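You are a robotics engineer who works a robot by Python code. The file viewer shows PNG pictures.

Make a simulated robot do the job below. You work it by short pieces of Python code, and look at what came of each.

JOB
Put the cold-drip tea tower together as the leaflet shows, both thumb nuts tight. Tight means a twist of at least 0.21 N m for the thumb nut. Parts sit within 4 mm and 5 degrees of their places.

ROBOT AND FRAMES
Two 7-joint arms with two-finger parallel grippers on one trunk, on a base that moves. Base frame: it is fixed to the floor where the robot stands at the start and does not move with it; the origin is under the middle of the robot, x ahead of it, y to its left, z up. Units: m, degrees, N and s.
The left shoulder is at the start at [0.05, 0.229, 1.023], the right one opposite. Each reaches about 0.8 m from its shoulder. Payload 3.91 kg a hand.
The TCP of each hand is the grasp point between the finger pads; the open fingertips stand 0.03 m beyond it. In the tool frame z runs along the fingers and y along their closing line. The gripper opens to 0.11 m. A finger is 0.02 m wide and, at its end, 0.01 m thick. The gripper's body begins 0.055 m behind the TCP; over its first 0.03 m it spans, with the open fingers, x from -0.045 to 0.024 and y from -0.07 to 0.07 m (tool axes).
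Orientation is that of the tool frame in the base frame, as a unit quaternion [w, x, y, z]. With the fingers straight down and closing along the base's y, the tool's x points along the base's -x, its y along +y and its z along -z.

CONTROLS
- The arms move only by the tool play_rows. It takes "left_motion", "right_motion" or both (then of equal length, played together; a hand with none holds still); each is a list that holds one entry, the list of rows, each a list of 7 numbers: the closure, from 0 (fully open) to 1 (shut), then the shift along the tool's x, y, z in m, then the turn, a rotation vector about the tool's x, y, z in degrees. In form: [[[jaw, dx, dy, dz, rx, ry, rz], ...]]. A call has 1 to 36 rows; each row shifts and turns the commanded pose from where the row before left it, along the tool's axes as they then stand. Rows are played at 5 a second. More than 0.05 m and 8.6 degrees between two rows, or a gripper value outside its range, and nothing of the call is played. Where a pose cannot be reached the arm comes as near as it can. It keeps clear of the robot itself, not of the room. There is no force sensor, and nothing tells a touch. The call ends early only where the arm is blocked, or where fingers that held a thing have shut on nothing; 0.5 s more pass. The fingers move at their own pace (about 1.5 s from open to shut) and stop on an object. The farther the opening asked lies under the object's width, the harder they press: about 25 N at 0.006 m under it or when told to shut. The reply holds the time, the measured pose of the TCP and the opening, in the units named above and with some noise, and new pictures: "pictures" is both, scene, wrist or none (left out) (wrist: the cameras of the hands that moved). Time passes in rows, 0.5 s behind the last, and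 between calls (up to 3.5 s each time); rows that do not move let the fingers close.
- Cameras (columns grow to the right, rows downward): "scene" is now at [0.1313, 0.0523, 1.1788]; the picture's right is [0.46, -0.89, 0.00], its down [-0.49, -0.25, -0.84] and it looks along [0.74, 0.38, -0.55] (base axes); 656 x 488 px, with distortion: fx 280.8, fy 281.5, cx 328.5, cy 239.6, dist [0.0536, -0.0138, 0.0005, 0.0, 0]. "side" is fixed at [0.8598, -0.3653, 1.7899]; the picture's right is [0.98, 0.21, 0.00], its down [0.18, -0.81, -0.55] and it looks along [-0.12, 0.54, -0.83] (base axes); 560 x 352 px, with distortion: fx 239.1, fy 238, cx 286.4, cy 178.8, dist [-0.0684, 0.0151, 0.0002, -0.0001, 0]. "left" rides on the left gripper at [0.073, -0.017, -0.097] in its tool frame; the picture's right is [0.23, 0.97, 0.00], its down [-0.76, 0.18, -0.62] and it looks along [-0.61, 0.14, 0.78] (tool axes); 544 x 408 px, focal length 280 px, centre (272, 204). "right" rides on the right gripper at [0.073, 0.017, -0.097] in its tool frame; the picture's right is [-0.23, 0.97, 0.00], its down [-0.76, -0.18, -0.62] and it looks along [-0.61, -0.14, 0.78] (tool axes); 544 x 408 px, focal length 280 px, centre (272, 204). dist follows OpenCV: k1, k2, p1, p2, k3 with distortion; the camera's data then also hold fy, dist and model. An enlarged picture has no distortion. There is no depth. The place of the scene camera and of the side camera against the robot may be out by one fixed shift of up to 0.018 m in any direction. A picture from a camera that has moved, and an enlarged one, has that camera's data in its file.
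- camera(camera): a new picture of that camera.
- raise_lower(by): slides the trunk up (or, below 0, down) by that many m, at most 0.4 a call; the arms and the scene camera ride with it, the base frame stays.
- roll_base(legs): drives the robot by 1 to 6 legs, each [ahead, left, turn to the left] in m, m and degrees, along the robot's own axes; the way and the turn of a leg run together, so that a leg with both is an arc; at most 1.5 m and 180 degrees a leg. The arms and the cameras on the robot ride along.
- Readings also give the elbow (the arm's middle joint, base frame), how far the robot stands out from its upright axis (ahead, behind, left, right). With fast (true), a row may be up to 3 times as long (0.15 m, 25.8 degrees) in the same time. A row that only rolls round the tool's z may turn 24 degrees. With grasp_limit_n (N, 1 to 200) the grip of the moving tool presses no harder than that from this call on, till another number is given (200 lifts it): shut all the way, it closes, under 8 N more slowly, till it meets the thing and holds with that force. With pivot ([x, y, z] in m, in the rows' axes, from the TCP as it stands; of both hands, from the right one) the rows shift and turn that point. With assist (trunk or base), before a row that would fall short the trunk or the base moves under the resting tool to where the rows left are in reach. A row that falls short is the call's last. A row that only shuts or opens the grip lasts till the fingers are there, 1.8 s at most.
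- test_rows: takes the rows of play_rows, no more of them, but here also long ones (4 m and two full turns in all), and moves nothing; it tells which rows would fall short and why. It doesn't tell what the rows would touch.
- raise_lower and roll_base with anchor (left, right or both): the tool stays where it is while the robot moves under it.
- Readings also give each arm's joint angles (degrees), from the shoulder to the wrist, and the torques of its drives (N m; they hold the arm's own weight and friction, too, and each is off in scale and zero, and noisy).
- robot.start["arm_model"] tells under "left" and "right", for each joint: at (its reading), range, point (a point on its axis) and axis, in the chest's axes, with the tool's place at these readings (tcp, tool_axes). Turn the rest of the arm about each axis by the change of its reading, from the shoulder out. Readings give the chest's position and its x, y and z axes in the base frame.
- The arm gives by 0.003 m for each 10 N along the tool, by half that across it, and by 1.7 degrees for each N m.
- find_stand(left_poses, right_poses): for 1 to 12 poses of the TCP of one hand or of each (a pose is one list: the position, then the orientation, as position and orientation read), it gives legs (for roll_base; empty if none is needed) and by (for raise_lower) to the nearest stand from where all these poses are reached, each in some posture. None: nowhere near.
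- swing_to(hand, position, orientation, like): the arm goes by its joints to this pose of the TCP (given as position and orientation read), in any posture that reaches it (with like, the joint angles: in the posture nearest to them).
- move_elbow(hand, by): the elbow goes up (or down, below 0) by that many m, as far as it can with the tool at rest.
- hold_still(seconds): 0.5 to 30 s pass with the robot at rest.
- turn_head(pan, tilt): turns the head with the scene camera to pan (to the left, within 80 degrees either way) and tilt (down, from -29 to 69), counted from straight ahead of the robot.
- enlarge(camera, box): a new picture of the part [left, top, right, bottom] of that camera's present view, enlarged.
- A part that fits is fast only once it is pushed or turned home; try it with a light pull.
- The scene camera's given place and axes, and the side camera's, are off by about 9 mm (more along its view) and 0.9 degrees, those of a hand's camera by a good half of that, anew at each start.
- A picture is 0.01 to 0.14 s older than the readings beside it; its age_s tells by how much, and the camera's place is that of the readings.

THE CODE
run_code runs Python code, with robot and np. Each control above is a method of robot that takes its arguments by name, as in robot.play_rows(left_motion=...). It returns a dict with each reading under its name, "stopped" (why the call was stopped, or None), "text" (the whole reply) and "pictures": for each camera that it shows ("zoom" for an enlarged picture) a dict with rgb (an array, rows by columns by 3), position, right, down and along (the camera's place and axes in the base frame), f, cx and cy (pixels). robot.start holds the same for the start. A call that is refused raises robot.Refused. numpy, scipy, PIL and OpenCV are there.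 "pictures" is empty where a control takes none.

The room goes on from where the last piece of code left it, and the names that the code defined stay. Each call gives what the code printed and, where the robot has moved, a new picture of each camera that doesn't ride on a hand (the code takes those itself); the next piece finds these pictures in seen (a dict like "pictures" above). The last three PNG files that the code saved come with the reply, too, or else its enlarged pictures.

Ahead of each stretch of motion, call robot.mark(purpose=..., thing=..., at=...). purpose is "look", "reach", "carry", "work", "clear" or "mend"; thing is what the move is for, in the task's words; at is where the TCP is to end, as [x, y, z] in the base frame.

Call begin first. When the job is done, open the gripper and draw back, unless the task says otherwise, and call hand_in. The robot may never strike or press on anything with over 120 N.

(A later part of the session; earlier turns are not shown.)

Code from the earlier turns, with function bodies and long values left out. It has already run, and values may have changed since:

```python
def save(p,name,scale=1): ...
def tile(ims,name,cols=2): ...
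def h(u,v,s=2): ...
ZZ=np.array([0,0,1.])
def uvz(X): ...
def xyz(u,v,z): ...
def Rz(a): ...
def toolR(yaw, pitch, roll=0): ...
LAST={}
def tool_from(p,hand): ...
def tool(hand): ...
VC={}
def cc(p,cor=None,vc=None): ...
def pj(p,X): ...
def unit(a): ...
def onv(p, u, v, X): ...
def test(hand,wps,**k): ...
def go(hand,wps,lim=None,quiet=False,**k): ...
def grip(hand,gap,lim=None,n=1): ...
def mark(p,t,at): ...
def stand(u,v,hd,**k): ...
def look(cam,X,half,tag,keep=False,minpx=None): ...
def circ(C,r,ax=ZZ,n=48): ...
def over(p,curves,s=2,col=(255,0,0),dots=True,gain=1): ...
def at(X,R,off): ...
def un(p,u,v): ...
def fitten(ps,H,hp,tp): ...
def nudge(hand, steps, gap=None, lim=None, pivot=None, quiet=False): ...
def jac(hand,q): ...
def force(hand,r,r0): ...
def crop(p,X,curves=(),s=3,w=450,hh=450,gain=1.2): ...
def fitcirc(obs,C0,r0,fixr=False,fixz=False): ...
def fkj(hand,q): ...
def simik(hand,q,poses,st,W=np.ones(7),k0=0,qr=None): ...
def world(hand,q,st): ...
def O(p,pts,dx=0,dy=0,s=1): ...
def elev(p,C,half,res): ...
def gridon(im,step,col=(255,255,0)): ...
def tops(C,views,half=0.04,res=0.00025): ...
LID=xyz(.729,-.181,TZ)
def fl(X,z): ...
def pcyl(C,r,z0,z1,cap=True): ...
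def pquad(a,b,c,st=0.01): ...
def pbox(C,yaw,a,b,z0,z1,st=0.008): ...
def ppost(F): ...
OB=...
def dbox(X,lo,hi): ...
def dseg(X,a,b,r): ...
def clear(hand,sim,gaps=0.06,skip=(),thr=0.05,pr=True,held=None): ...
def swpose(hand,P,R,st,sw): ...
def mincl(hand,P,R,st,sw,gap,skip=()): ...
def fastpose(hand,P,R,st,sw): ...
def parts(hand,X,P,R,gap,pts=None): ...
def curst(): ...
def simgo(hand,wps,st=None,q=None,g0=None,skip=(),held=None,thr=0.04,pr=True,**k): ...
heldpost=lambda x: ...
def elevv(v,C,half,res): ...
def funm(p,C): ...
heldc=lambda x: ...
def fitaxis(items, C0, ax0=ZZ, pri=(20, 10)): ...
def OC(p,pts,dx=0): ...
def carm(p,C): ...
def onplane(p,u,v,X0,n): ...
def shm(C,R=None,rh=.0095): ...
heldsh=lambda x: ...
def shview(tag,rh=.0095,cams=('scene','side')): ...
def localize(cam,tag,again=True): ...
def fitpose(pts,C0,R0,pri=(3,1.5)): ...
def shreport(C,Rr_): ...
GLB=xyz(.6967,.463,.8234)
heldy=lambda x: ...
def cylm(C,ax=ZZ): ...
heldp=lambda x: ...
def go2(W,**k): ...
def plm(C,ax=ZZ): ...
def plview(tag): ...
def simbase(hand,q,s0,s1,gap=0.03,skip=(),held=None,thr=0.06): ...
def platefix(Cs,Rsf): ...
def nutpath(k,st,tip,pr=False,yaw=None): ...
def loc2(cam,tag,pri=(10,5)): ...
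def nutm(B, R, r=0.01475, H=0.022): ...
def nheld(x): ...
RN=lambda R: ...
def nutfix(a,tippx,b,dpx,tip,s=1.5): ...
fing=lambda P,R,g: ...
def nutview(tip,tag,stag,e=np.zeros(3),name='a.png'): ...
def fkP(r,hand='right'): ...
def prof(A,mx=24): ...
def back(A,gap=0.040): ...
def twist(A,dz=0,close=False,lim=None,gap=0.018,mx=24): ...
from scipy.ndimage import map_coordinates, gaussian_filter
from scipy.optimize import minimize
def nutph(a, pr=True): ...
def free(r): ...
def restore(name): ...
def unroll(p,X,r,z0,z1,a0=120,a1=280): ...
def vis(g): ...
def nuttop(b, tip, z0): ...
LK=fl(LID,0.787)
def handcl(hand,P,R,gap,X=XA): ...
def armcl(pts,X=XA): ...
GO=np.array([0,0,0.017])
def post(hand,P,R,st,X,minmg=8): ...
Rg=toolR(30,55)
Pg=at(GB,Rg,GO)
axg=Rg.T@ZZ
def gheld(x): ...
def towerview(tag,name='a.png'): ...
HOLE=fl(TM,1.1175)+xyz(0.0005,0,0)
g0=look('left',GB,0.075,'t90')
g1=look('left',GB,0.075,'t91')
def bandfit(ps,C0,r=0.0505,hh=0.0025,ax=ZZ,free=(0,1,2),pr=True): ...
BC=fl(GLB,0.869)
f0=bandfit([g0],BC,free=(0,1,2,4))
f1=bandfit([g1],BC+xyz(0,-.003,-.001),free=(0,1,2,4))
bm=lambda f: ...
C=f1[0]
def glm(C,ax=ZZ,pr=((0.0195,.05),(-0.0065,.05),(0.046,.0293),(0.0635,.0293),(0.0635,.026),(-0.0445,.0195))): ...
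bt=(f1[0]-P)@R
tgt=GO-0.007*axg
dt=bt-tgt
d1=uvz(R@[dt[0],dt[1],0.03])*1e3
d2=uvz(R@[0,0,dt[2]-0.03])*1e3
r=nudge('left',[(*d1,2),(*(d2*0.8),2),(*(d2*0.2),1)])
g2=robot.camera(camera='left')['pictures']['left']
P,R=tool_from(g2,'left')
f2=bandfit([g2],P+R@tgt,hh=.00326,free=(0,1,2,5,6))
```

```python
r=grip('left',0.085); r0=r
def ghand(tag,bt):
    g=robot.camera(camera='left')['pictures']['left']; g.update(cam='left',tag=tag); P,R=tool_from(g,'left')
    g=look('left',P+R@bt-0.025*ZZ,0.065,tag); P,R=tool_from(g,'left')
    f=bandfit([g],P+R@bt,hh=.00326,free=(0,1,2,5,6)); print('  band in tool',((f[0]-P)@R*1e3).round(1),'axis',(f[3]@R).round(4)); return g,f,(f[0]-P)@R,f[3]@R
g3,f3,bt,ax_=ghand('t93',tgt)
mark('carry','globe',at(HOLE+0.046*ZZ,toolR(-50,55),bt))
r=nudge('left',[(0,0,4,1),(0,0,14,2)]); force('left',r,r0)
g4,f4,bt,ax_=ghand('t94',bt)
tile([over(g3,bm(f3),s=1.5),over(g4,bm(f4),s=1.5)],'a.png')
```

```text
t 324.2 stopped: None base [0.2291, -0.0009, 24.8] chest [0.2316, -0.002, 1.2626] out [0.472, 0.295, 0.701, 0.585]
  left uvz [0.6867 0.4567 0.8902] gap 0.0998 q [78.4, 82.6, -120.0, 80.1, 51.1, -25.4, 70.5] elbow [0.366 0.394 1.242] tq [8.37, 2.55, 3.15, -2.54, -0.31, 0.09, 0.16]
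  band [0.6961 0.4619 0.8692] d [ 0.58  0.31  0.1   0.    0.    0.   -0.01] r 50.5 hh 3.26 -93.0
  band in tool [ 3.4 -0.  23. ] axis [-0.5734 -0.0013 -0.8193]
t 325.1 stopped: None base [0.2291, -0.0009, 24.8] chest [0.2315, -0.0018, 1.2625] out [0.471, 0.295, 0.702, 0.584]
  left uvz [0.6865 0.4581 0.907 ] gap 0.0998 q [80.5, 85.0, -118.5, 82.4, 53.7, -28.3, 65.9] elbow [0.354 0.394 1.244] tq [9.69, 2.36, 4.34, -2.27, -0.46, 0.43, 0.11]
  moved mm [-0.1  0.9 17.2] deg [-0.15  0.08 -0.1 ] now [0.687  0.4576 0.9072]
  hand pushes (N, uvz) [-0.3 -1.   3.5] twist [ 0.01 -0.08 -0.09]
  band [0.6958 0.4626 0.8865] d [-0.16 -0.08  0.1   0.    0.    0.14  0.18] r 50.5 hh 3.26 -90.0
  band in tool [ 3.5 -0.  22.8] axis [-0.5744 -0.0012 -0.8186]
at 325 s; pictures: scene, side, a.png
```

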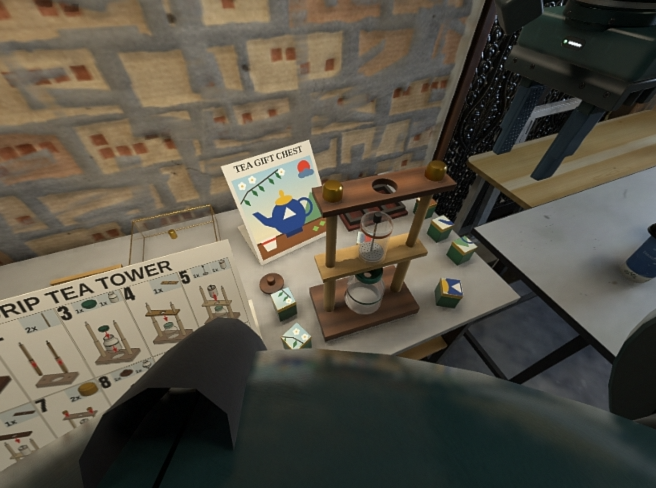

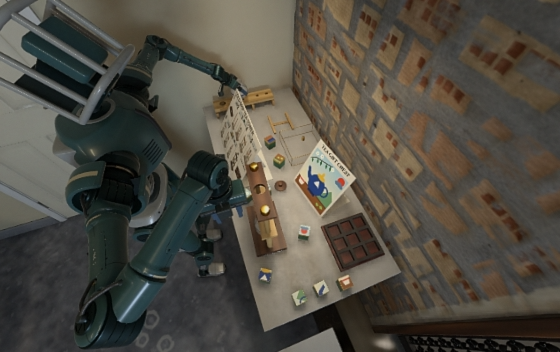

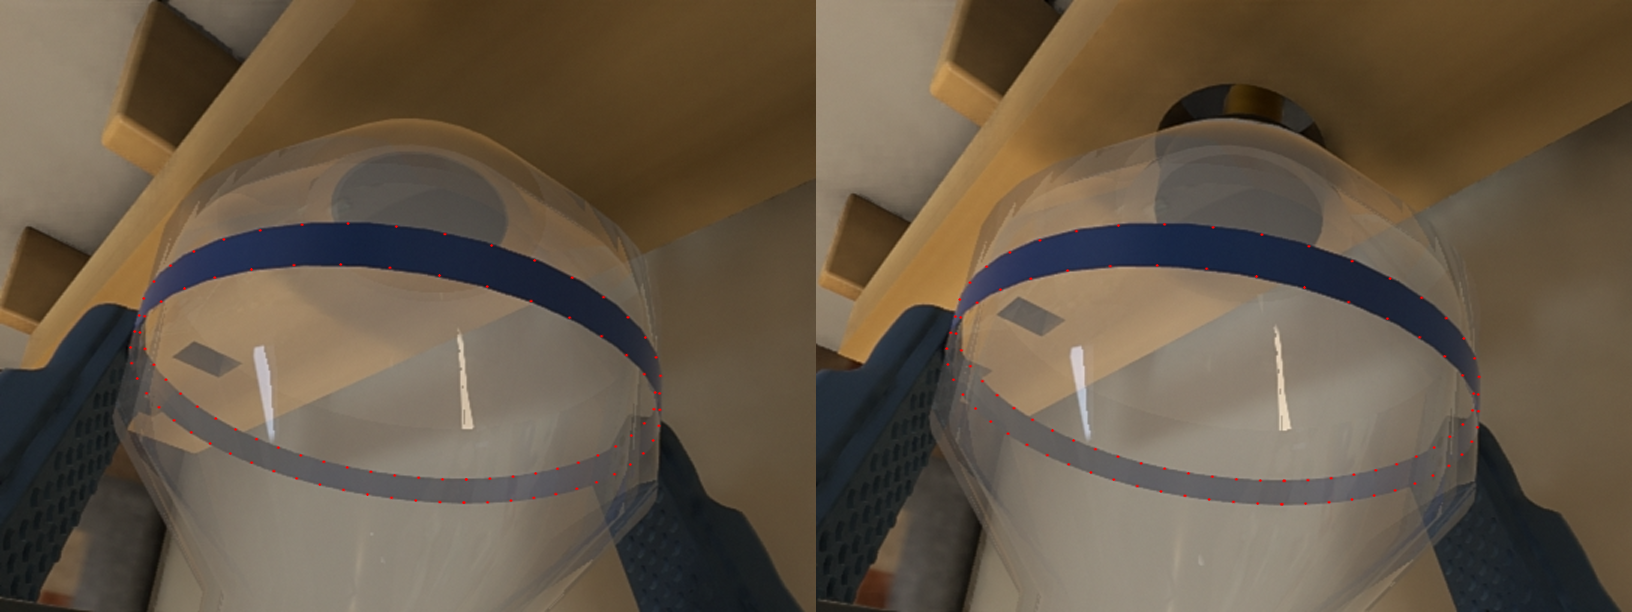

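```python
if 'globe' in OB: GOB=OB.pop('globe')
GIN=GOB-fl(GLB,0.8234)+HOLE; BT=HOLE+0.046*ZZ
P,R=tool('left')
W1=[(P+[0,0,0.08],Rg,0.085,0.03),(at(xyz(0.65,0.39,1.17),Rg,bt),Rg,0.085),(at(xyz(0.69,0.10,1.265),toolR(-5,55),bt),toolR(-5,55),0.085)]
o1=simgo('left',W1,thr=0.06,blend=0.08,skip=('rack',),held=gheld)
for stQ in [(0.195,-0.11,-42,1.263),(0.195,-0.12,-47,1.263)]:
    print('==',stQ); OB.pop('globeIn',None)
    o=simbase('left',o1[-1][0],curst(),stQ,0.1,(),gheld); simbase('right',LAST['right_joint angles'],curst(),stQ,0.046)
    Rt=toolR(-50,55)
    o=simgo('left',[(at(BT+[0,0,0.095],Rt,bt),Rt,0.1),(at(BT+[0,0,0.055],Rt,bt),Rt,0.1)],st=stQ,q=o[-1][0],g0=0.1,thr=0.05,held=gheld)
    Pt=at(BT,Rt,bt); o=simgo('left',[(Pt,Rt,0.11)],st=stQ,q=o[-1][0],g0=0.1,thr=0.05)
    OB['globeIn']=GIN
    for spec in [(-165,65,180),(-180,70,180)]:
        print(' lid',spec); Rl=toolR(*spec); Pl=LK-0.02*Rl[:,2]
        o2=simgo('left',[(Pt-0.09*Rt[:,2]+[0,0,.02],Rt,0.11),(xyz(0.73,-0.19,1.2),Rl,0.06),(Pl+xyz(0.02,0,0.16),Rl,0.036),(Pl,Rl,0.036)],st=stQ,q=o[-1][0],g0=0.11,thr=0.06,skip=('lid','table'),blend=0.08)
        Rl2=toolR(spec[0]-10,spec[1],180)
        o3=simgo('left',[(Pl+xyz(0.02,0,0.16),Rl,0.02),(xyz(0.73,-0.22,1.26),Rl,0.02),(fl(HOLE,1.30),Rl2,0.02),(fl(HOLE,1.265),Rl2,0.02)],st=stQ,q=o2[-1][0],g0=0.02,thr=0.04,skip=('lid','table'),blend=0.08)
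OB.pop('globeIn',None);
```

```text
q end [111.  66. -78. 118.  84. -93.  54.] elbow [0.441 0.352 1.319] margins [ 59.  45.  29.  22.  80.  22. 106.] min|q6| 29.0 err 0.0
  clearance mm [(42, 'held', 'table', 0), (45, 'finger', 'wall', 4), (48, 'held', 'wall', 4), (59, 'body', 'wall', 4)]
== (0.195, -0.11, -42, 1.263)
  base move: left ends [ 0.7213 -0.2012  1.2857] thigh to table mm 55
  clearance mm []
  base move: right ends [ 0.2366 -0.5648  1.2243] thigh to table mm 55
  clearance mm []
  q end [108.  33. -83. 116.  77. -89.  74.] elbow [ 0.679 -0.03   1.347] margins [59. 56. 64. 25. 80. 22. 98.] min|q6| 89.0 err 0.0
  clearance mm [(13, 'held', 'topIn', 23), (42, 'held', 'nutL', 13)]
  q end [102.  34. -88. 119.  69. -85.  78.] elbow [ 0.685 -0.03   1.321] margins [63. 56. 59. 25. 88. 26. 94.] min|q6| 85.0 err 0.0
  clearance mm [(37, 'finger', 'topIn', 7), (39, 'finger', 'nutR', 7), (44, 'finger', 'nutL', 7)]
 lid (-165, 65, 180)
  q end [ 59.  45. -94.  60. 109. -67.  62.] elbow [0.671 0.048 1.143] margins [59. 57. 53. 21. 45. 12. 79.] min|q6| 67.0 err 0.0
  clearance mm [(5, 'finger', 'globeIn', 2), (12, 'body', 'globeIn', 0), (38, 'body', 'card', 65), (39, 'finger', 'tin1', 65), (39, 'finger', 'topIn', 0), (41, 'finger', 'nutR', 0), (43, 'fore', 'leaflet', 65), (45, 'finger', 'nutL', 0), (46, 'body', 'tin7', 65), (50, 'wrist', 'card', 65), (51, 'body', 'glassbox', 65), (56, 'finger', 'postR', 0)]
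  q end [ 105.   24.  -81.   72.  124. -104.  105.] elbow [ 0.667 -0.079  1.34 ] margins [62. 46. 53. 59. 38.  5. 67.] min|q6| 67.0 err 0.0
  clearance mm [(8, 'finger', 'globeIn', 59), (39, 'body', 'card', 0)]
 lid (-180, 70, 180)
  q end [ 61.  44. -96.  63. 101. -68.  55.] elbow [0.673 0.038 1.147] margins [59. 57. 51. 21. 49.  8. 91.] min|q6| 68.0 err 0.0
  clearance mm [(5, 'finger', 'globeIn', 2), (12, 'body', 'globeIn', 0), (39, 'finger', 'topIn', 0), (41, 'finger', 'nutR', 0), (43, 'fore', 'leaflet', 62), (45, 'finger', 'nutL', 0), (45, 'finger', 'tin1', 62), (46, 'body', 'card', 62), (56, 'finger', 'postR', 0), (58, 'body', 'glassbox', 62), (59, 'wrist', 'globeIn', 0), (60, 'body', 'tin7', 62)]
  q end [ 106.   21.  -82.   70.  121. -109.   91.] elbow [ 0.657 -0.097  1.348] margins [61. 42. 51. 60. 42.  0. 81.] min|q6| 68.0 err 0.0
  clearance mm [(7, 'finger', 'globeIn', 59)]
== (0.195, -0.12, -47, 1.263)
  base move: left ends [ 0.7114 -0.2568  1.2857] thigh to table mm 55
  clearance mm []
  base move: right ends [ 0.1968 -0.5767  1.2243] thigh to table mm 55
  clearance mm []
  q end [108.  41. -83. 122.  78. -91.  77.] elbow [ 0.694 -0.042  1.342] margins [58. 64. 64. 22. 80. 21. 95.] min|q6| 91.0 err 0.0
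  clearance mm [(13, 'held', 'topIn', 19)]
  q end [103.  42. -87. 126.  70. -88.  81.] elbow [ 0.7   -0.041  1.317] margins [62. 64. 60. 18. 87. 24. 91.] min|q6| 88.0 err 0.0
  clearance mm [(37, 'finger', 'topIn', 7), (39, 'finger', 'nutR', 7), (44, 'finger', 'nutL', 7)]
 lid (-165, 65, 180)
  q end [ 59.  55. -98.  67. 113. -62.  62.] elbow [0.686 0.043 1.16 ] margins [58. 65. 49. 16. 45. 11. 78.] min|q6| 62.0 err 0.0
  clearance mm [(5, 'finger', 'globeIn', 2), (12, 'body', 'globeIn', 0), (38, 'body', 'card', 65), (39, 'finger', 'tin1', 65), (39, 'finger', 'topIn', 0), (41, 'finger', 'nutR', 0), (45, 'finger', 'nutL', 0), (46, 'body', 'tin7', 65), (50, 'wrist', 'card', 65), (51, 'body', 'glassbox', 65), (56, 'finger', 'postR', 0), (56, 'fore', 'leaflet', 65)]
  q end [ 106.   34.  -82.   81.  126. -102.  108.] elbow [ 0.687 -0.08   1.337] margins [61. 56. 49. 54. 37.  5. 63.] min|q6| 62.0 err 0.0
  clearance mm [(8, 'finger', 'globeIn', 59), (39, 'body', 'card', 0)]
 lid (-180, 70, 180)
  q end [ 61.  53. -99.  70. 104. -64.  56.] elbow [0.689 0.034 1.162] margins [58. 65. 48. 16. 49.  7. 90.] min|q6| 64.0 err 0.0
  clearance mm [(5, 'finger', 'globeIn', 2), (12, 'body', 'globeIn', 0), (39, 'finger', 'topIn', 0), (41, 'finger', 'nutR', 0), (45, 'finger', 'nutL', 0), (45, 'finger', 'tin1', 62), (46, 'body', 'card', 62), (54, 'fore', 'leaflet', 62), (56, 'finger', 'postR', 0), (58, 'body', 'glassbox', 62), (59, 'wrist', 'globeIn', 0), (60, 'body', 'tin7', 62)]
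  q end [ 107.   30.  -82.   79.  123. -108.   95.] elbow [ 0.68  -0.099  1.345] margins [60. 52. 48. 53. 40.  0. 77.] min|q6| 64.0 err 0.0
  clearance mm [(7, 'finger', 'globeIn', 59)]
at 325 s; pictures: none, as the robot has not moved
```

```python
stQ=(0.195,-0.115,-46,1.263)
r=go('left',W1,blend=0.08,v=0.036,acc=0.2)
g5,f5,bt5,ax5=ghand('t95',bt)
assert np.linalg.norm(bt5-bt)<0.002
r=stand(*stQ[:3])
g6,f6,bt,ax_=ghand('t96',bt5)
localize('scene','t96')
b=look('scene',f6[0]-0.02*ZZ,0.09,'t96'); bh=look('scene',HOLE,0.05,'t96'); sh=look('side',HOLE,0.05,'t96'); sg_=look('side',f6[0]-0.02*ZZ,0.08,'t96')
def glm(C,ax=ZZ,pr=((0.00326,.0505),(-0.00326,.0505),(0.063,.0293),(-0.046,.01825),(-0.058,.01825))): return [circ(C+z*ax,r,ax) for z,r in pr]+[C-0.086*ax]
tile([over(b,glm(f6[0],f6[3]),s=1.5),over(bh,[circ(HOLE,.0195)],s=1.5),over(sg_,glm(f6[0],f6[3]),s=1.5),over(sh,[circ(HOLE,.0195)],s=1.5)],'a.png')
```

```text
22 rows: every row is in reach
t 329.9 stopped: None base [0.2291, -0.0009, 24.8] chest [0.2316, -0.0017, 1.2627] out [0.481, 0.295, 0.568, 0.584]
  left uvz [0.6795 0.1    1.2841] gap 0.0998 q [112.1, 65.5, -79.5, 118.4, 83.8, -92.7, 54.0] elbow [0.441 0.352 1.319] tq [11.91, -1.49, 4.13, -3.73, -0.77, 0.5, 0.13]
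  at [0.6794 0.1003 1.2832] err mm [-0.4 -0.6 -2.5] deg [ 0.39 -0.04 -0.03]
  band [0.6898 0.0995 1.2624] d [ 0.24  0.01 -0.08  0.    0.   -0.1  -0.45] r 50.5 hh 3.26 -98.5
  band in tool [ 3.4  0.  23. ] axis [-0.5729 -0.0011 -0.8196]
t 332.3 stopped: None base [0.2249, 0.0039, -14.4] chest [0.228, 0.0039, 1.2629] out [0.481, 0.295, 0.568, 0.584]
  left uvz [ 0.7126 -0.2485  1.2836] gap 0.0998 q [112.1, 65.4, -79.6, 118.4, 83.7, -92.7, 54.0] elbow [0.689 0.096 1.32 ] tq [11.6, -0.75, 4.38, -3.15, -0.68, 0.53, 0.04]
  right uvz [ 0.2034 -0.5739  1.2241] gap 0.046 q [129.3, 73.0, -102.7, 121.7, -67.1, 105.1, -46.2] elbow [-0.085 -0.576  1.326] tq [5.97, -3.55, 4.46, -2.63, -0.03, 0.11, 0.04]
stand [ 0.1928 -0.1159] -46.4
  band [ 0.7207 -0.2572  1.264 ] d [ 0.02  0.03 -0.01  0.    0.   -0.32 -0.27] r 50.5 hh 3.26 -95.0
  band in tool [ 3.4  0.1 23. ] axis [-0.5734 -0.0022 -0.8193]
('scene', 't96') 8; 
scene median image offset mm [-7.59  0.52] spread [2.78 0.6 ]
view fix [-2.02 -3.64 -2.17] [-1.85  0.06  0.32] rms 0.1
at 332 s; pictures: scene, side, a.png
```

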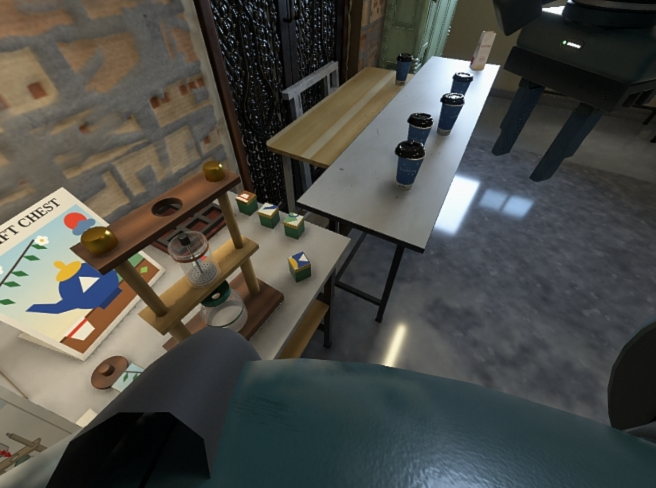

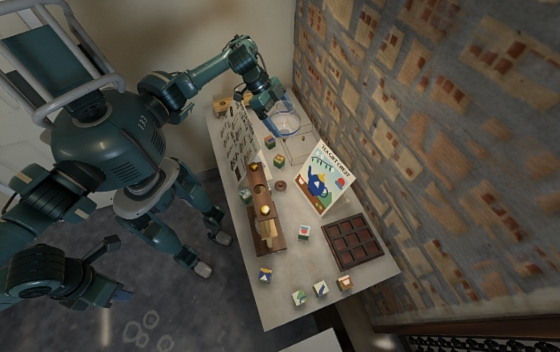

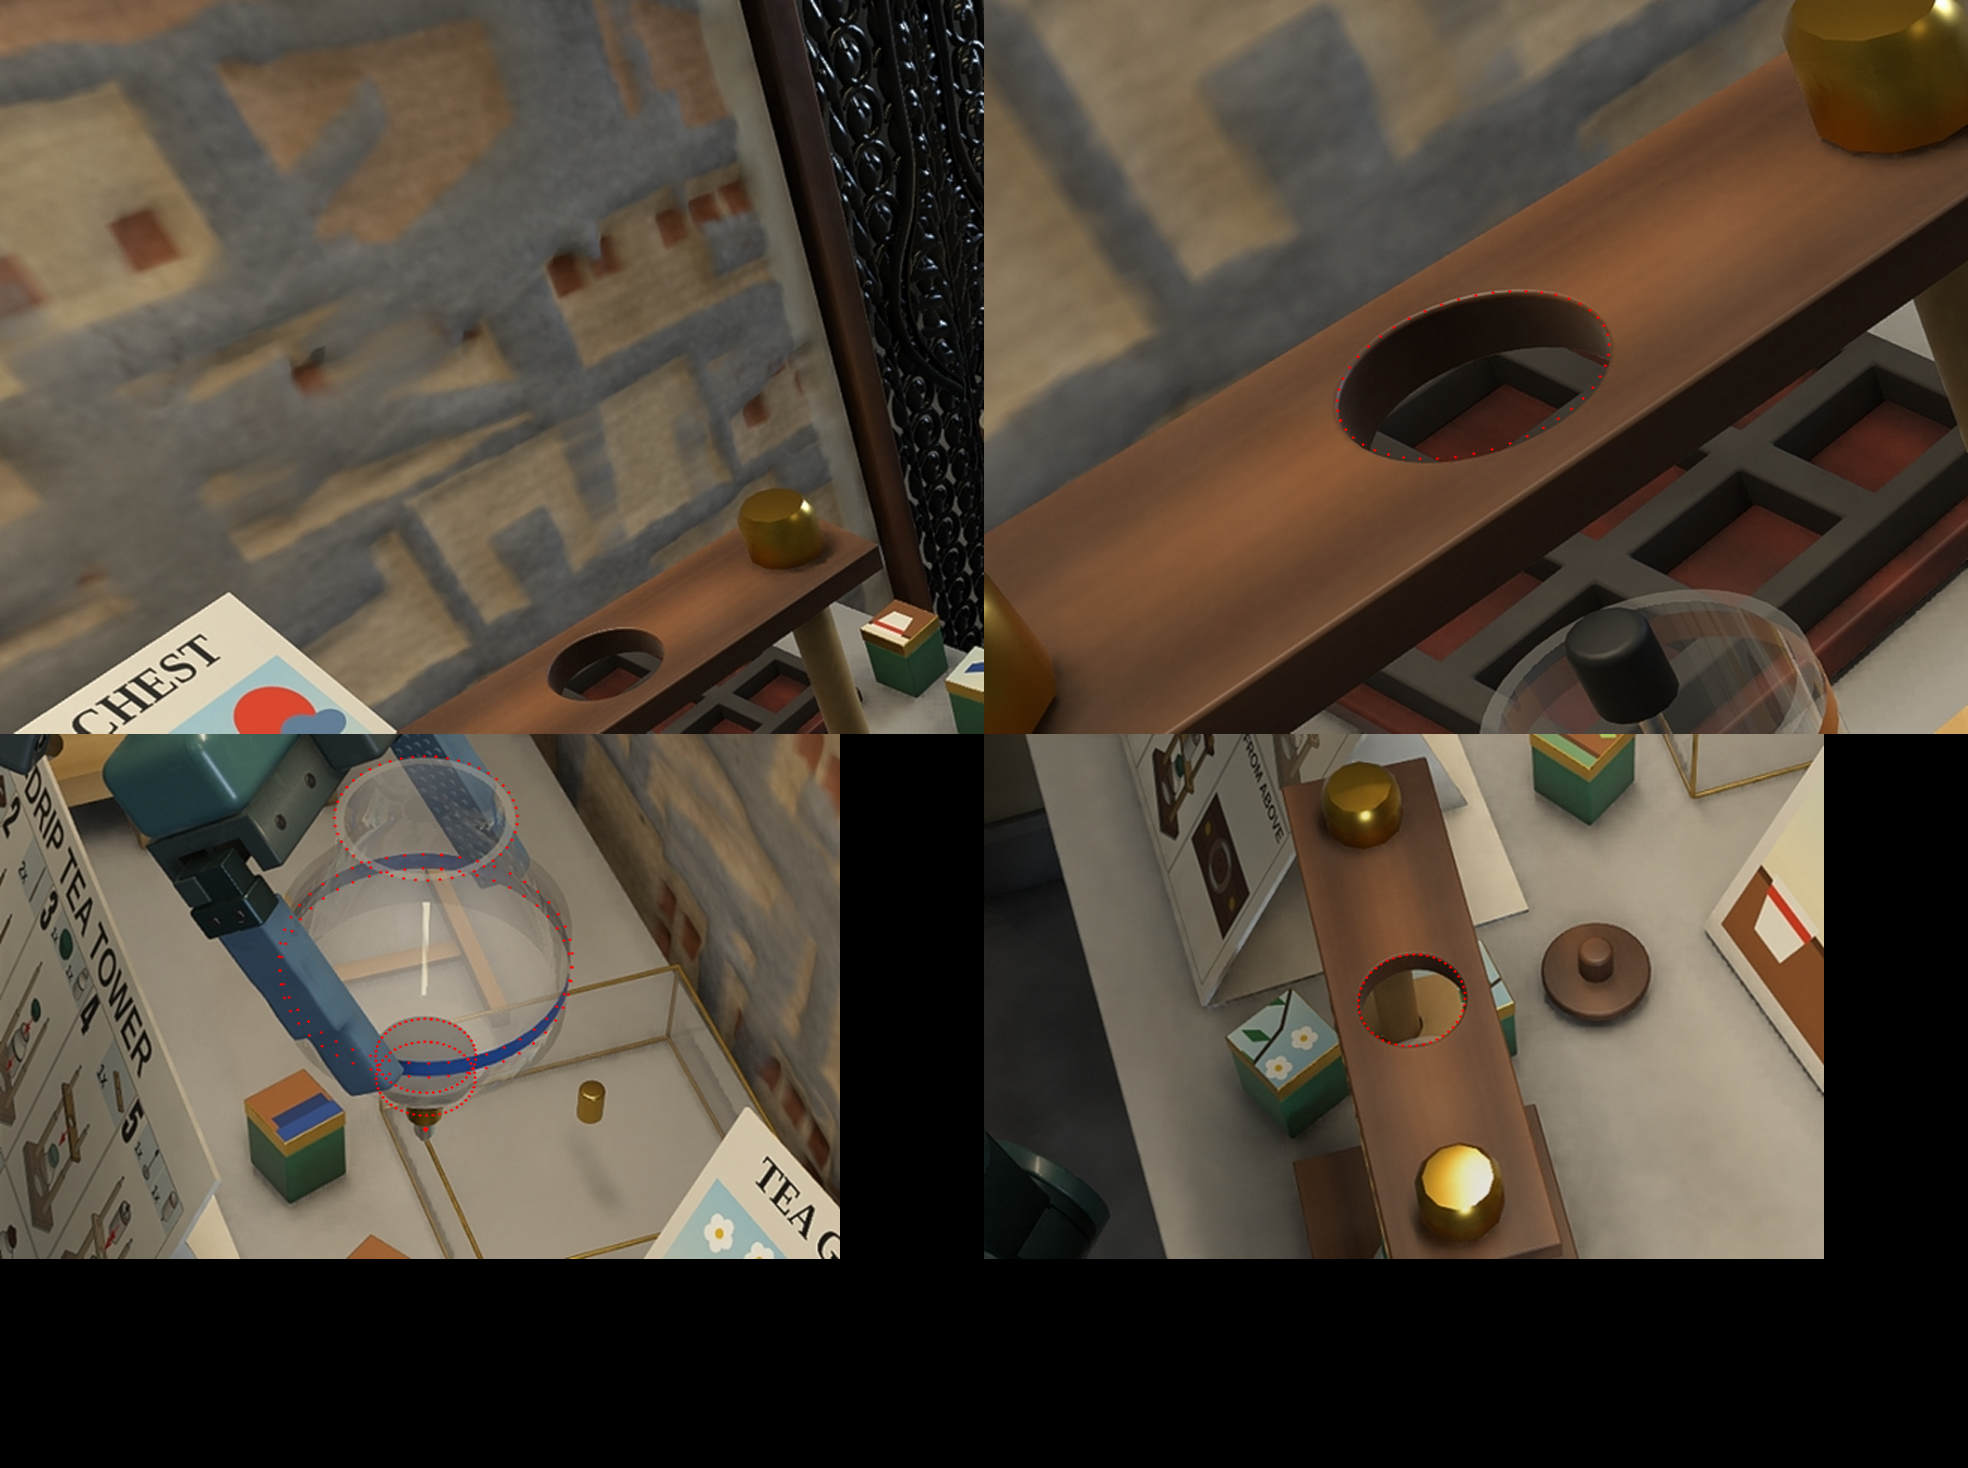

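```python
Rt=toolR(-50,55)
W=[(at(BT+[0,0,0.090],Rt,bt),Rt,0.085),(at(BT+[0,0,0.024],Rt,bt),Rt,0.085,0.018)]
o=simgo('left',W,thr=0.05,held=gheld,blend=0.03)
r=go('left',W,blend=0.03,v=0.034,acc=0.2)
VC['scene','t96']=loc2('scene','t96',pri=(8,1))
g7,f7,bt,ax_=ghand('t97',bt)
b=look('scene',HOLE+0.045*ZZ,0.08,'t96'); s=look('side',HOLE+0.04*ZZ,0.07,'t96')
fs=bandfit([b,s],f7[0],hh=.00326,free=(0,1,2,5,6)); print(uvz(fs[0]-BT)*1e3)
tile([over(q_,glm(fs[0],fs[3])+[circ(HOLE,.0195)],s=1.5) for q_ in(b,s)]+[over(g7,glm(f7[0],f7[3])+[circ(HOLE+f7[0]-fs[0],.0195)],s=1.5),over(look('scene',HOLE+0.01*ZZ,0.03,'t96'),glm(fs[0],fs[3])+[circ(HOLE,.0195)],s=1.5)],'a.png')
```

```text
q end [106.  41. -86. 123.  73. -88.  79.] elbow [ 0.695 -0.039  1.332] margins [58. 63. 61. 21. 80. 22. 93.] min|q6| 88.0 err 0.0
  clearance mm [(0, 'held', 'topIn', 19), (31, 'held', 'nutL', 22), (32, 'held', 'nutR', 22), (40, 'held', 'cylIn', 22), (46, 'held', 'postL', 22), (47, 'held', 'postR', 22)]
13 rows: every row is in reach
t 335.1 stopped: None base [0.2249, 0.0039, -14.4] chest [0.2278, 0.0037, 1.2625] out [0.477, 0.295, 0.475, 0.585]
  left uvz [ 0.5866 -0.3617  1.2058] gap 0.0998 q [105.0, 40.5, -85.5, 123.4, 73.1, -89.0, 78.8] elbow [ 0.698 -0.039  1.33 ] tq [14.35, 0.77, 4.69, -2.92, -0.91, 0.24, 0.13]
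  at [ 0.5866 -0.362   1.205 ] err mm [-1.1  0.8 -3.4] deg [ 0.13 -0.02 -0.2 ]
8 view fix [-2.27 -4.04 -2.27] [-1.53 -0.04  0.8 ] rms 0.09 sd [0.47 1.   0.55 0.91 0.84 0.85]
  band [ 0.5932 -0.3699  1.1842] d [-0.1   0.11  0.09  0.    0.   -0.11 -0.25] r 50.5 hh 3.26 -82.3
  band in tool [ 3.4  0.1 22.9] axis [-0.5741 -0.0026 -0.8188]
  band [ 0.5929 -0.3697  1.1862] d [-0.28  0.17  1.97  0.    0.   -0.04 -0.13] r 50.5 hh 3.26 -166.1
[-1.538   1.0913 22.6904]
at 335 s; pictures: scene, side, a.png
```

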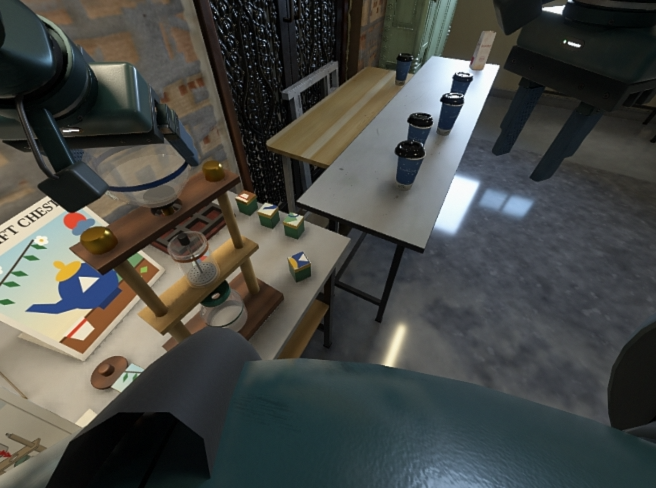

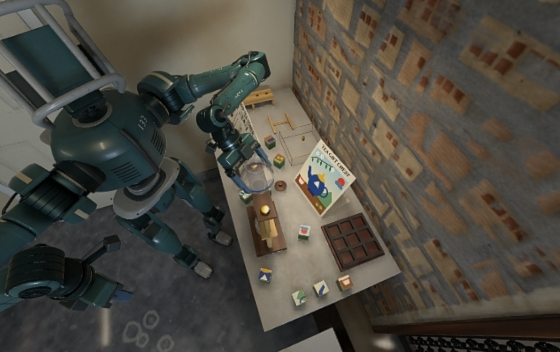

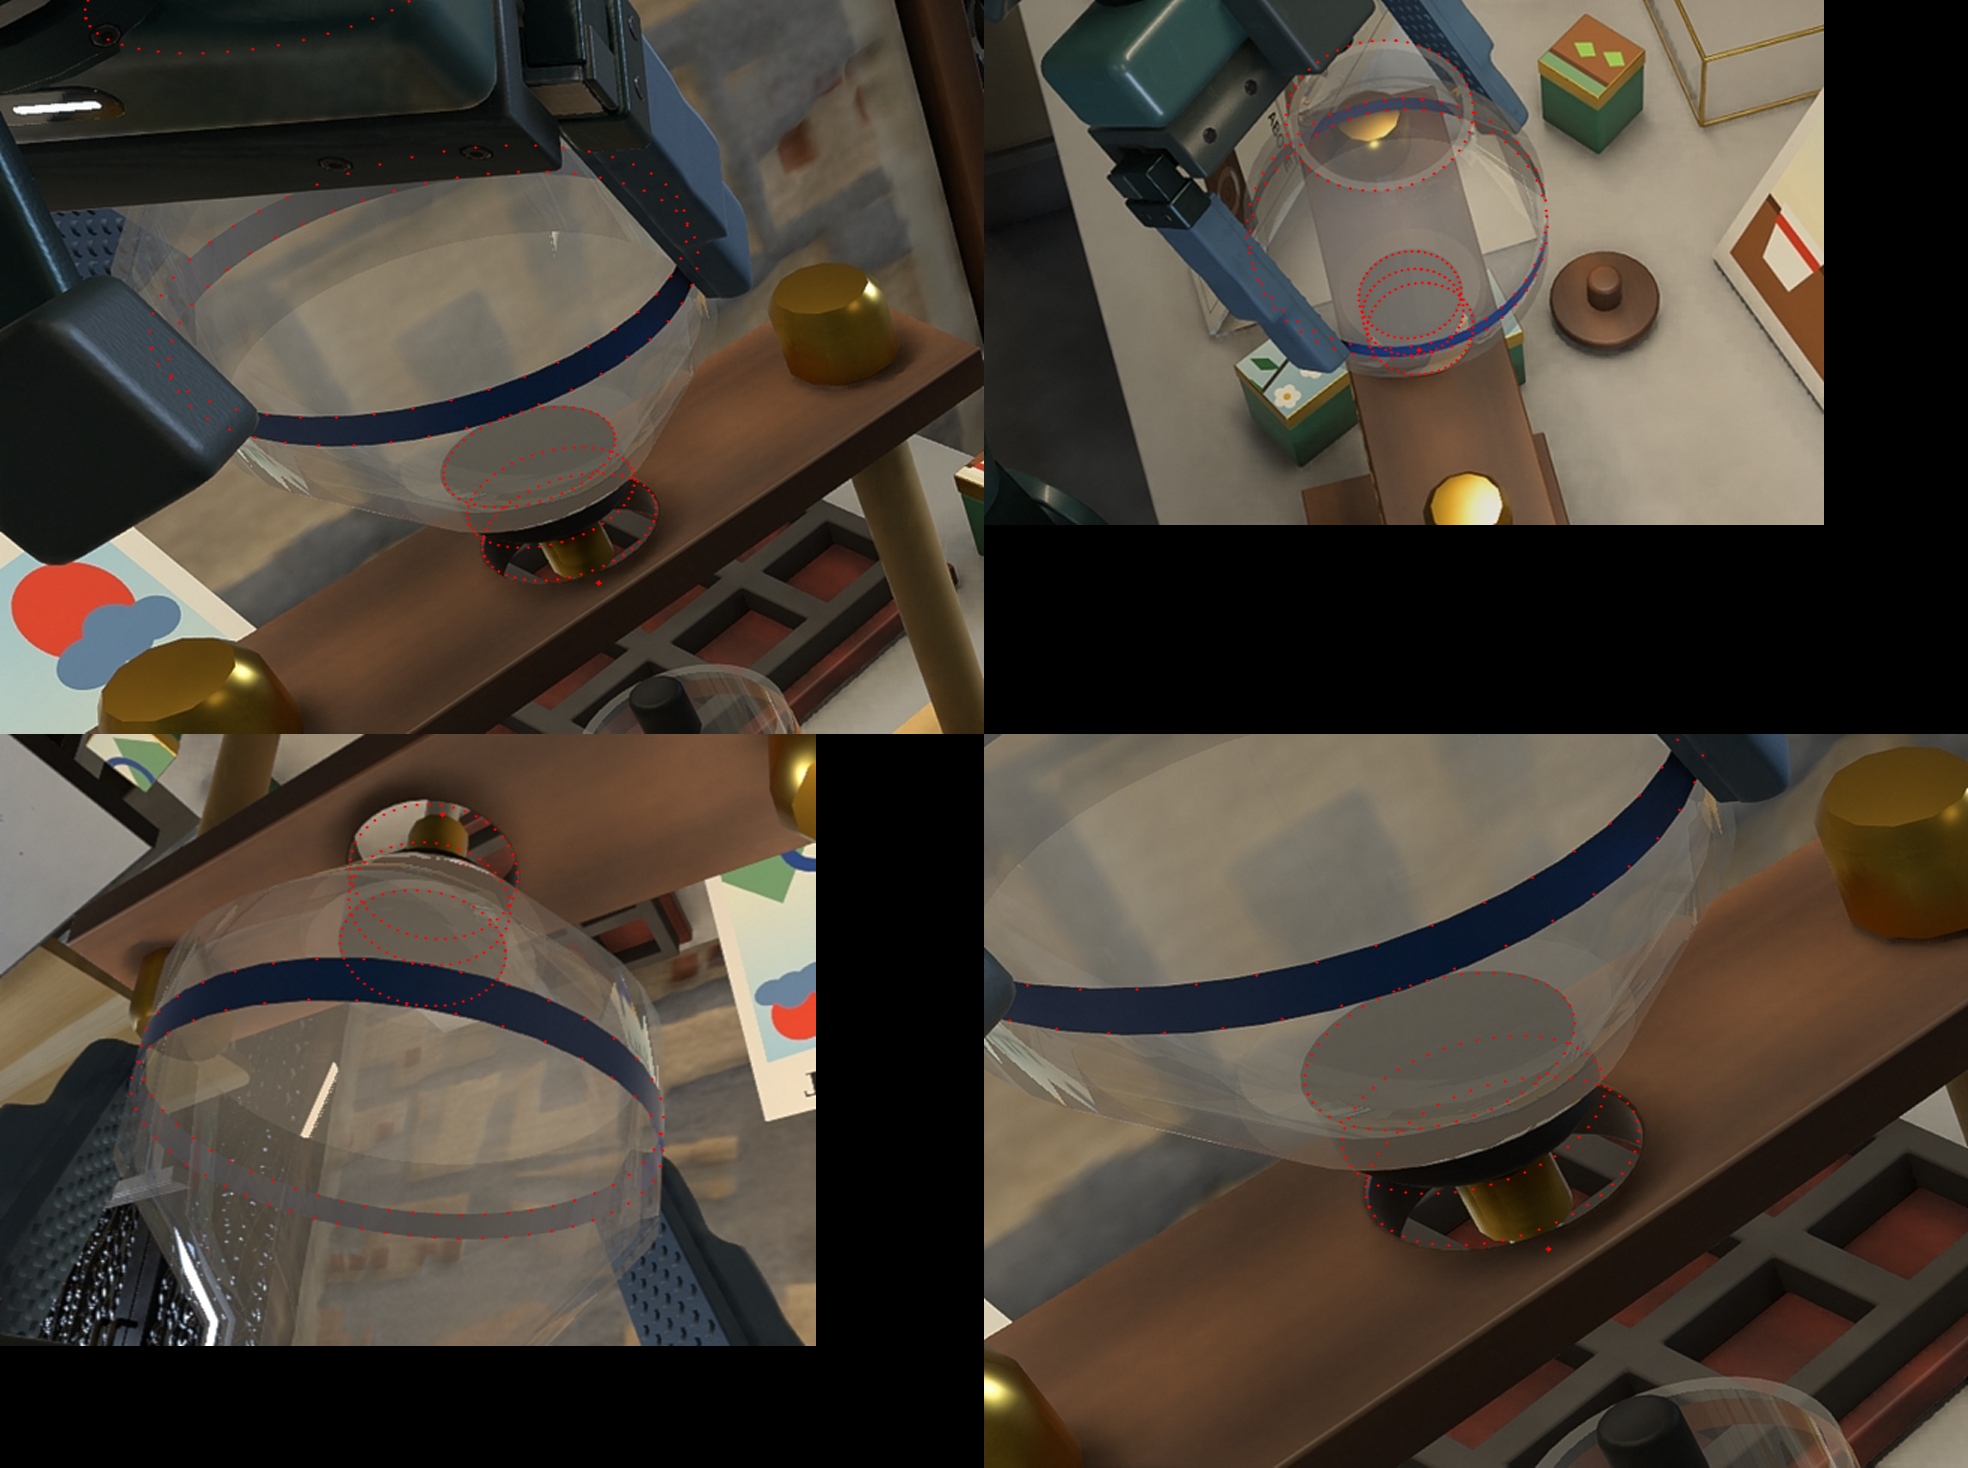

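```python
r=nudge('left',[(1.4,-1.0,-5,1),(0,0,-4,1)]); r0=r
b=look('scene',HOLE+0.04*ZZ,0.07,'t96'); s=look('side',HOLE+0.04*ZZ,0.07,'t96')
fs=bandfit([b,s],fs[0]+xyz(1.4,-1,-9)/1e3,hh=.00326,free=(0,1,2,5,6)); d=uvz(BT-fs[0])*1e3; print(d)
if np.hypot(d[0],d[1])<1.2:
    r=nudge('left',[(d[0]*.8,d[1]*.8,-2,1),(0,0,d[2]+2+3,2),(0,0,-3.5,2)]); force('left',r,r0)
    b=look('scene',HOLE+0.03*ZZ,0.07,'t96'); s=look('side',HOLE+0.04*ZZ,0.07,'t96')
    fs=bandfit([b,s],BT,hh=.00326,free=(0,1,2,5,6)); print(uvz(fs[0]-BT)*1e3)
g8,f8,bt8,_=ghand('t98',bt)
tile([over(q_,glm(fs[0],fs[3])[:3]+[circ(HOLE,.0195)],s=1.5) for q_ in(b,s)]+[over(g8,[],s=1.5),over(look('scene',HOLE+0.0*ZZ,0.03,'t96'),[],s=1.5)],'a.png')
```

```text
t 335.8 stopped: None base [0.2249, 0.0039, -14.4] chest [0.2278, 0.0036, 1.2625] out [0.479, 0.295, 0.475, 0.585]
  left uvz [ 0.5873 -0.3638  1.1974] gap 0.0998 q [103.9, 40.5, -86.1, 123.5, 71.7, -88.5, 79.0] elbow [ 0.695 -0.039  1.322] tq [14.5, 0.04, 4.43, -2.83, -0.88, 0.25, 0.14]
  moved mm [ 1.9 -1.8 -6.3] deg [ 0.07 -0.15  0.04] now [ 0.5885 -0.3638  1.1987]
  band [ 0.5946 -0.3709  1.1775] d [ 0.26 -0.22  0.36  0.    0.    0.06 -0.38] r 50.5 hh 3.26 -160.4
[ -0.1258   0.1282 -14.0491]
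t 337.2 stopped: None base [0.2249, 0.0039, -14.4] chest [0.2277, 0.0037, 1.2628] out [0.48, 0.295, 0.476, 0.585]
  left uvz [ 0.5887 -0.3634  1.1841] gap 0.0998 q [103.3, 40.9, -88.4, 124.2, 69.8, -86.7, 80.0] elbow [ 0.7   -0.037  1.322] tq [12.99, 0.71, 4.45, -2.79, -0.83, 0.33, 0.09]
  moved mm [  1.1  -0.4 -15.4] deg [-0.1  0.2 -0. ] now [ 0.5896 -0.3642  1.1833]
  hand pushes (N, uvz) [ 1.6  1.1 -1.5] twist [-0.29  0.22 -0.3 ]
  band [ 0.5954 -0.3709  1.163 ] d [ 0.92 -0.12 -0.49  0.    0.    0.02 -0.19] r 50.5 hh 3.26 -156.1
[ 0.9191 -0.1245 -0.4885]
  band [ 0.5964 -0.3723  1.1624] d [ 0.17 -0.24 -0.17  0.    0.   -0.11 -0.13] r 50.5 hh 3.26 -82.6
  band in tool [ 3.3  0.  23.2] axis [-0.5726 -0.0022 -0.8198]
at 337 s; pictures: scene, side, a.png
```

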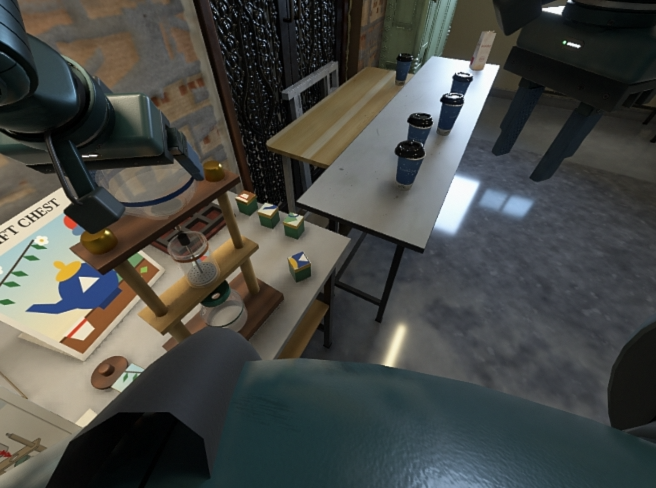

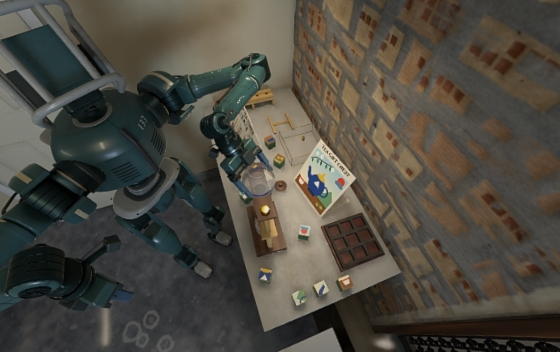

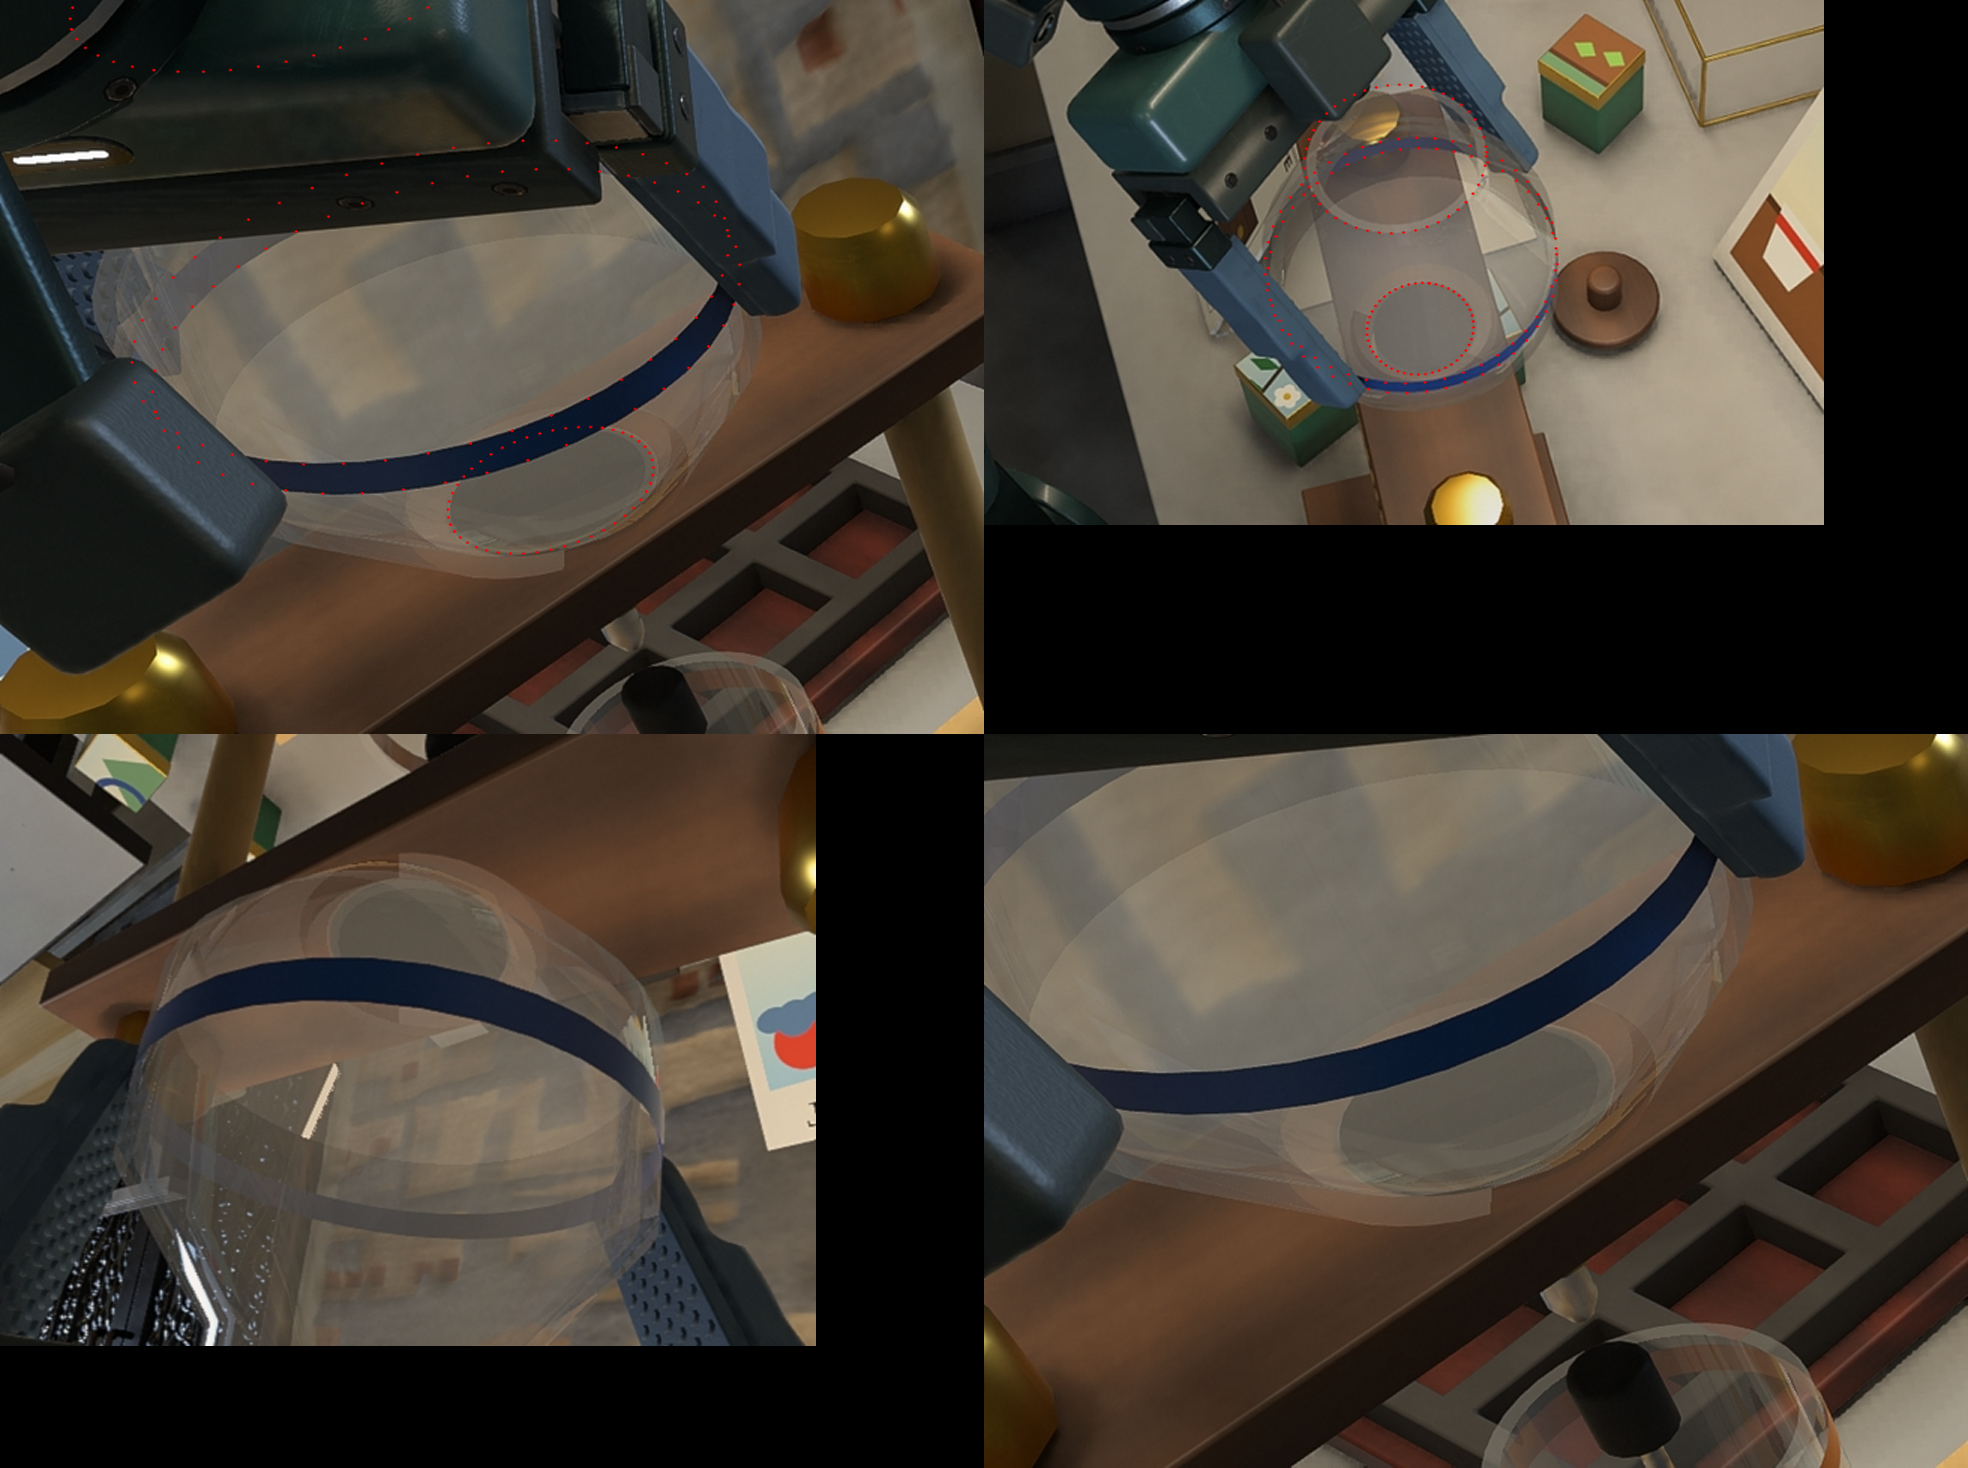

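```python
r=nudge('left',[(-0.5,0,-1.0,1)]); force('left',r,r0)
P,R=tool('left'); mark('clear','globe',P-0.09*R[:,2])
r=grip('left',0.11)
b=look('scene',HOLE+0.03*ZZ,0.07,'t96'); s=look('side',HOLE+0.04*ZZ,0.07,'t96')
fs=bandfit([b,s],BT,hh=.00326,free=(0,1,2,5,6)); print(uvz(fs[0]-BT)*1e3)
g8,f8,bt8,_=ghand('t99',bt)
OB['globeIn']=GIN; LK=fl(LID,0.789)
Rl=toolR(-172,68,180); Pl=LK-0.02*Rl[:,2]; P,R=tool('left')
W=[(P-0.05*R[:,2],R,0.11,0.025),(P-0.10*R[:,2]+xyz(0.01,0.01,0),R,0.11),(xyz(0.70,-0.20,1.19),toolR(-140,80,0)@Rz(0) if 0 else Rl,0.07),(Pl+xyz(0.015,0,0.18),Rl,0.04),(Pl+[0,0,0.04],Rl,0.036)]
o=simgo('left',W,thr=0.07,blend=0.07,skip=('table',)); test('left',W+[(Pl,Rl,.036)],blend=0.07)
```

```text
t 337.7 stopped: None base [0.225, 0.0039, -14.4] chest [0.2276, 0.0037, 1.2628] out [0.479, 0.295, 0.476, 0.585]
  left uvz [ 0.5897 -0.3626  1.1841] gap 0.0998 q [103.3, 40.9, -88.3, 124.5, 69.6, -86.7, 80.4] elbow [ 0.7   -0.037  1.322] tq [12.54, -0.01, 3.86, -1.98, -0.33, 0.09, 0.04]
  moved mm [-1.4  0.9  1.3] deg [-0.16 -0.12 -0.01] now [ 0.5882 -0.3633  1.1846]
  hand pushes (N, uvz) [-0.8  2.3 -2.4] twist [-0.05  0.01 -0.15]
t 338.3 stopped: None base [0.2249, 0.0039, -14.4] chest [0.2276, 0.0037, 1.2627] out [0.479, 0.295, 0.476, 0.585]
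  left uvz [ 0.5894 -0.3631  1.1833] gap 0.11 q [103.2, 40.9, -88.4, 124.6, 69.4, -86.6, 80.5] elbow [ 0.699 -0.036  1.319] tq [13.32, 0.71, 4.29, -2.69, -0.55, 0.14, 0.08]
  band [ 0.5957 -0.3705  1.1626] d [ 1.24  0.27 -0.89  0.    0.    0.33 -0.27] r 50.5 hh 3.26 -167.6
[ 1.2412  0.2715 -0.8875]
  band [ 0.5976 -0.3712  1.162 ] d [ 1.38 -0.22  1.2   0.    0.    0.03 -0.09] r 50.5 hh 3.26 -86.0
  band in tool [ 1.9  1.  22.5] axis [-0.5752  0.0006 -0.818 ]
  q end [ 65.  57. -99.  75. 107. -66.  64.] elbow [0.691 0.057 1.183] margins [58. 64. 48. 14. 46. 13. 79.] min|q6| 66.0 err 0.0
  clearance mm [(4, 'finger', 'globeIn', 0), (11, 'body', 'globeIn', 0), (21, 'finger', 'lid', 59), (38, 'finger', 'topIn', 0), (40, 'finger', 'nutR', 0), (43, 'finger', 'tin1', 59), (44, 'finger', 'nutL', 0), (51, 'finger', 'leaflet', 40), (55, 'finger', 'postR', 0), (58, 'wrist', 'globeIn', 0), (60, 'finger', 'postL', 0), (65, 'body', 'card', 59)]
27 rows: every row is in reach
at 338 s; pictures: scene, side, 1566_zoom.png, 1568_zoom.png, 1571_zoom.png
```

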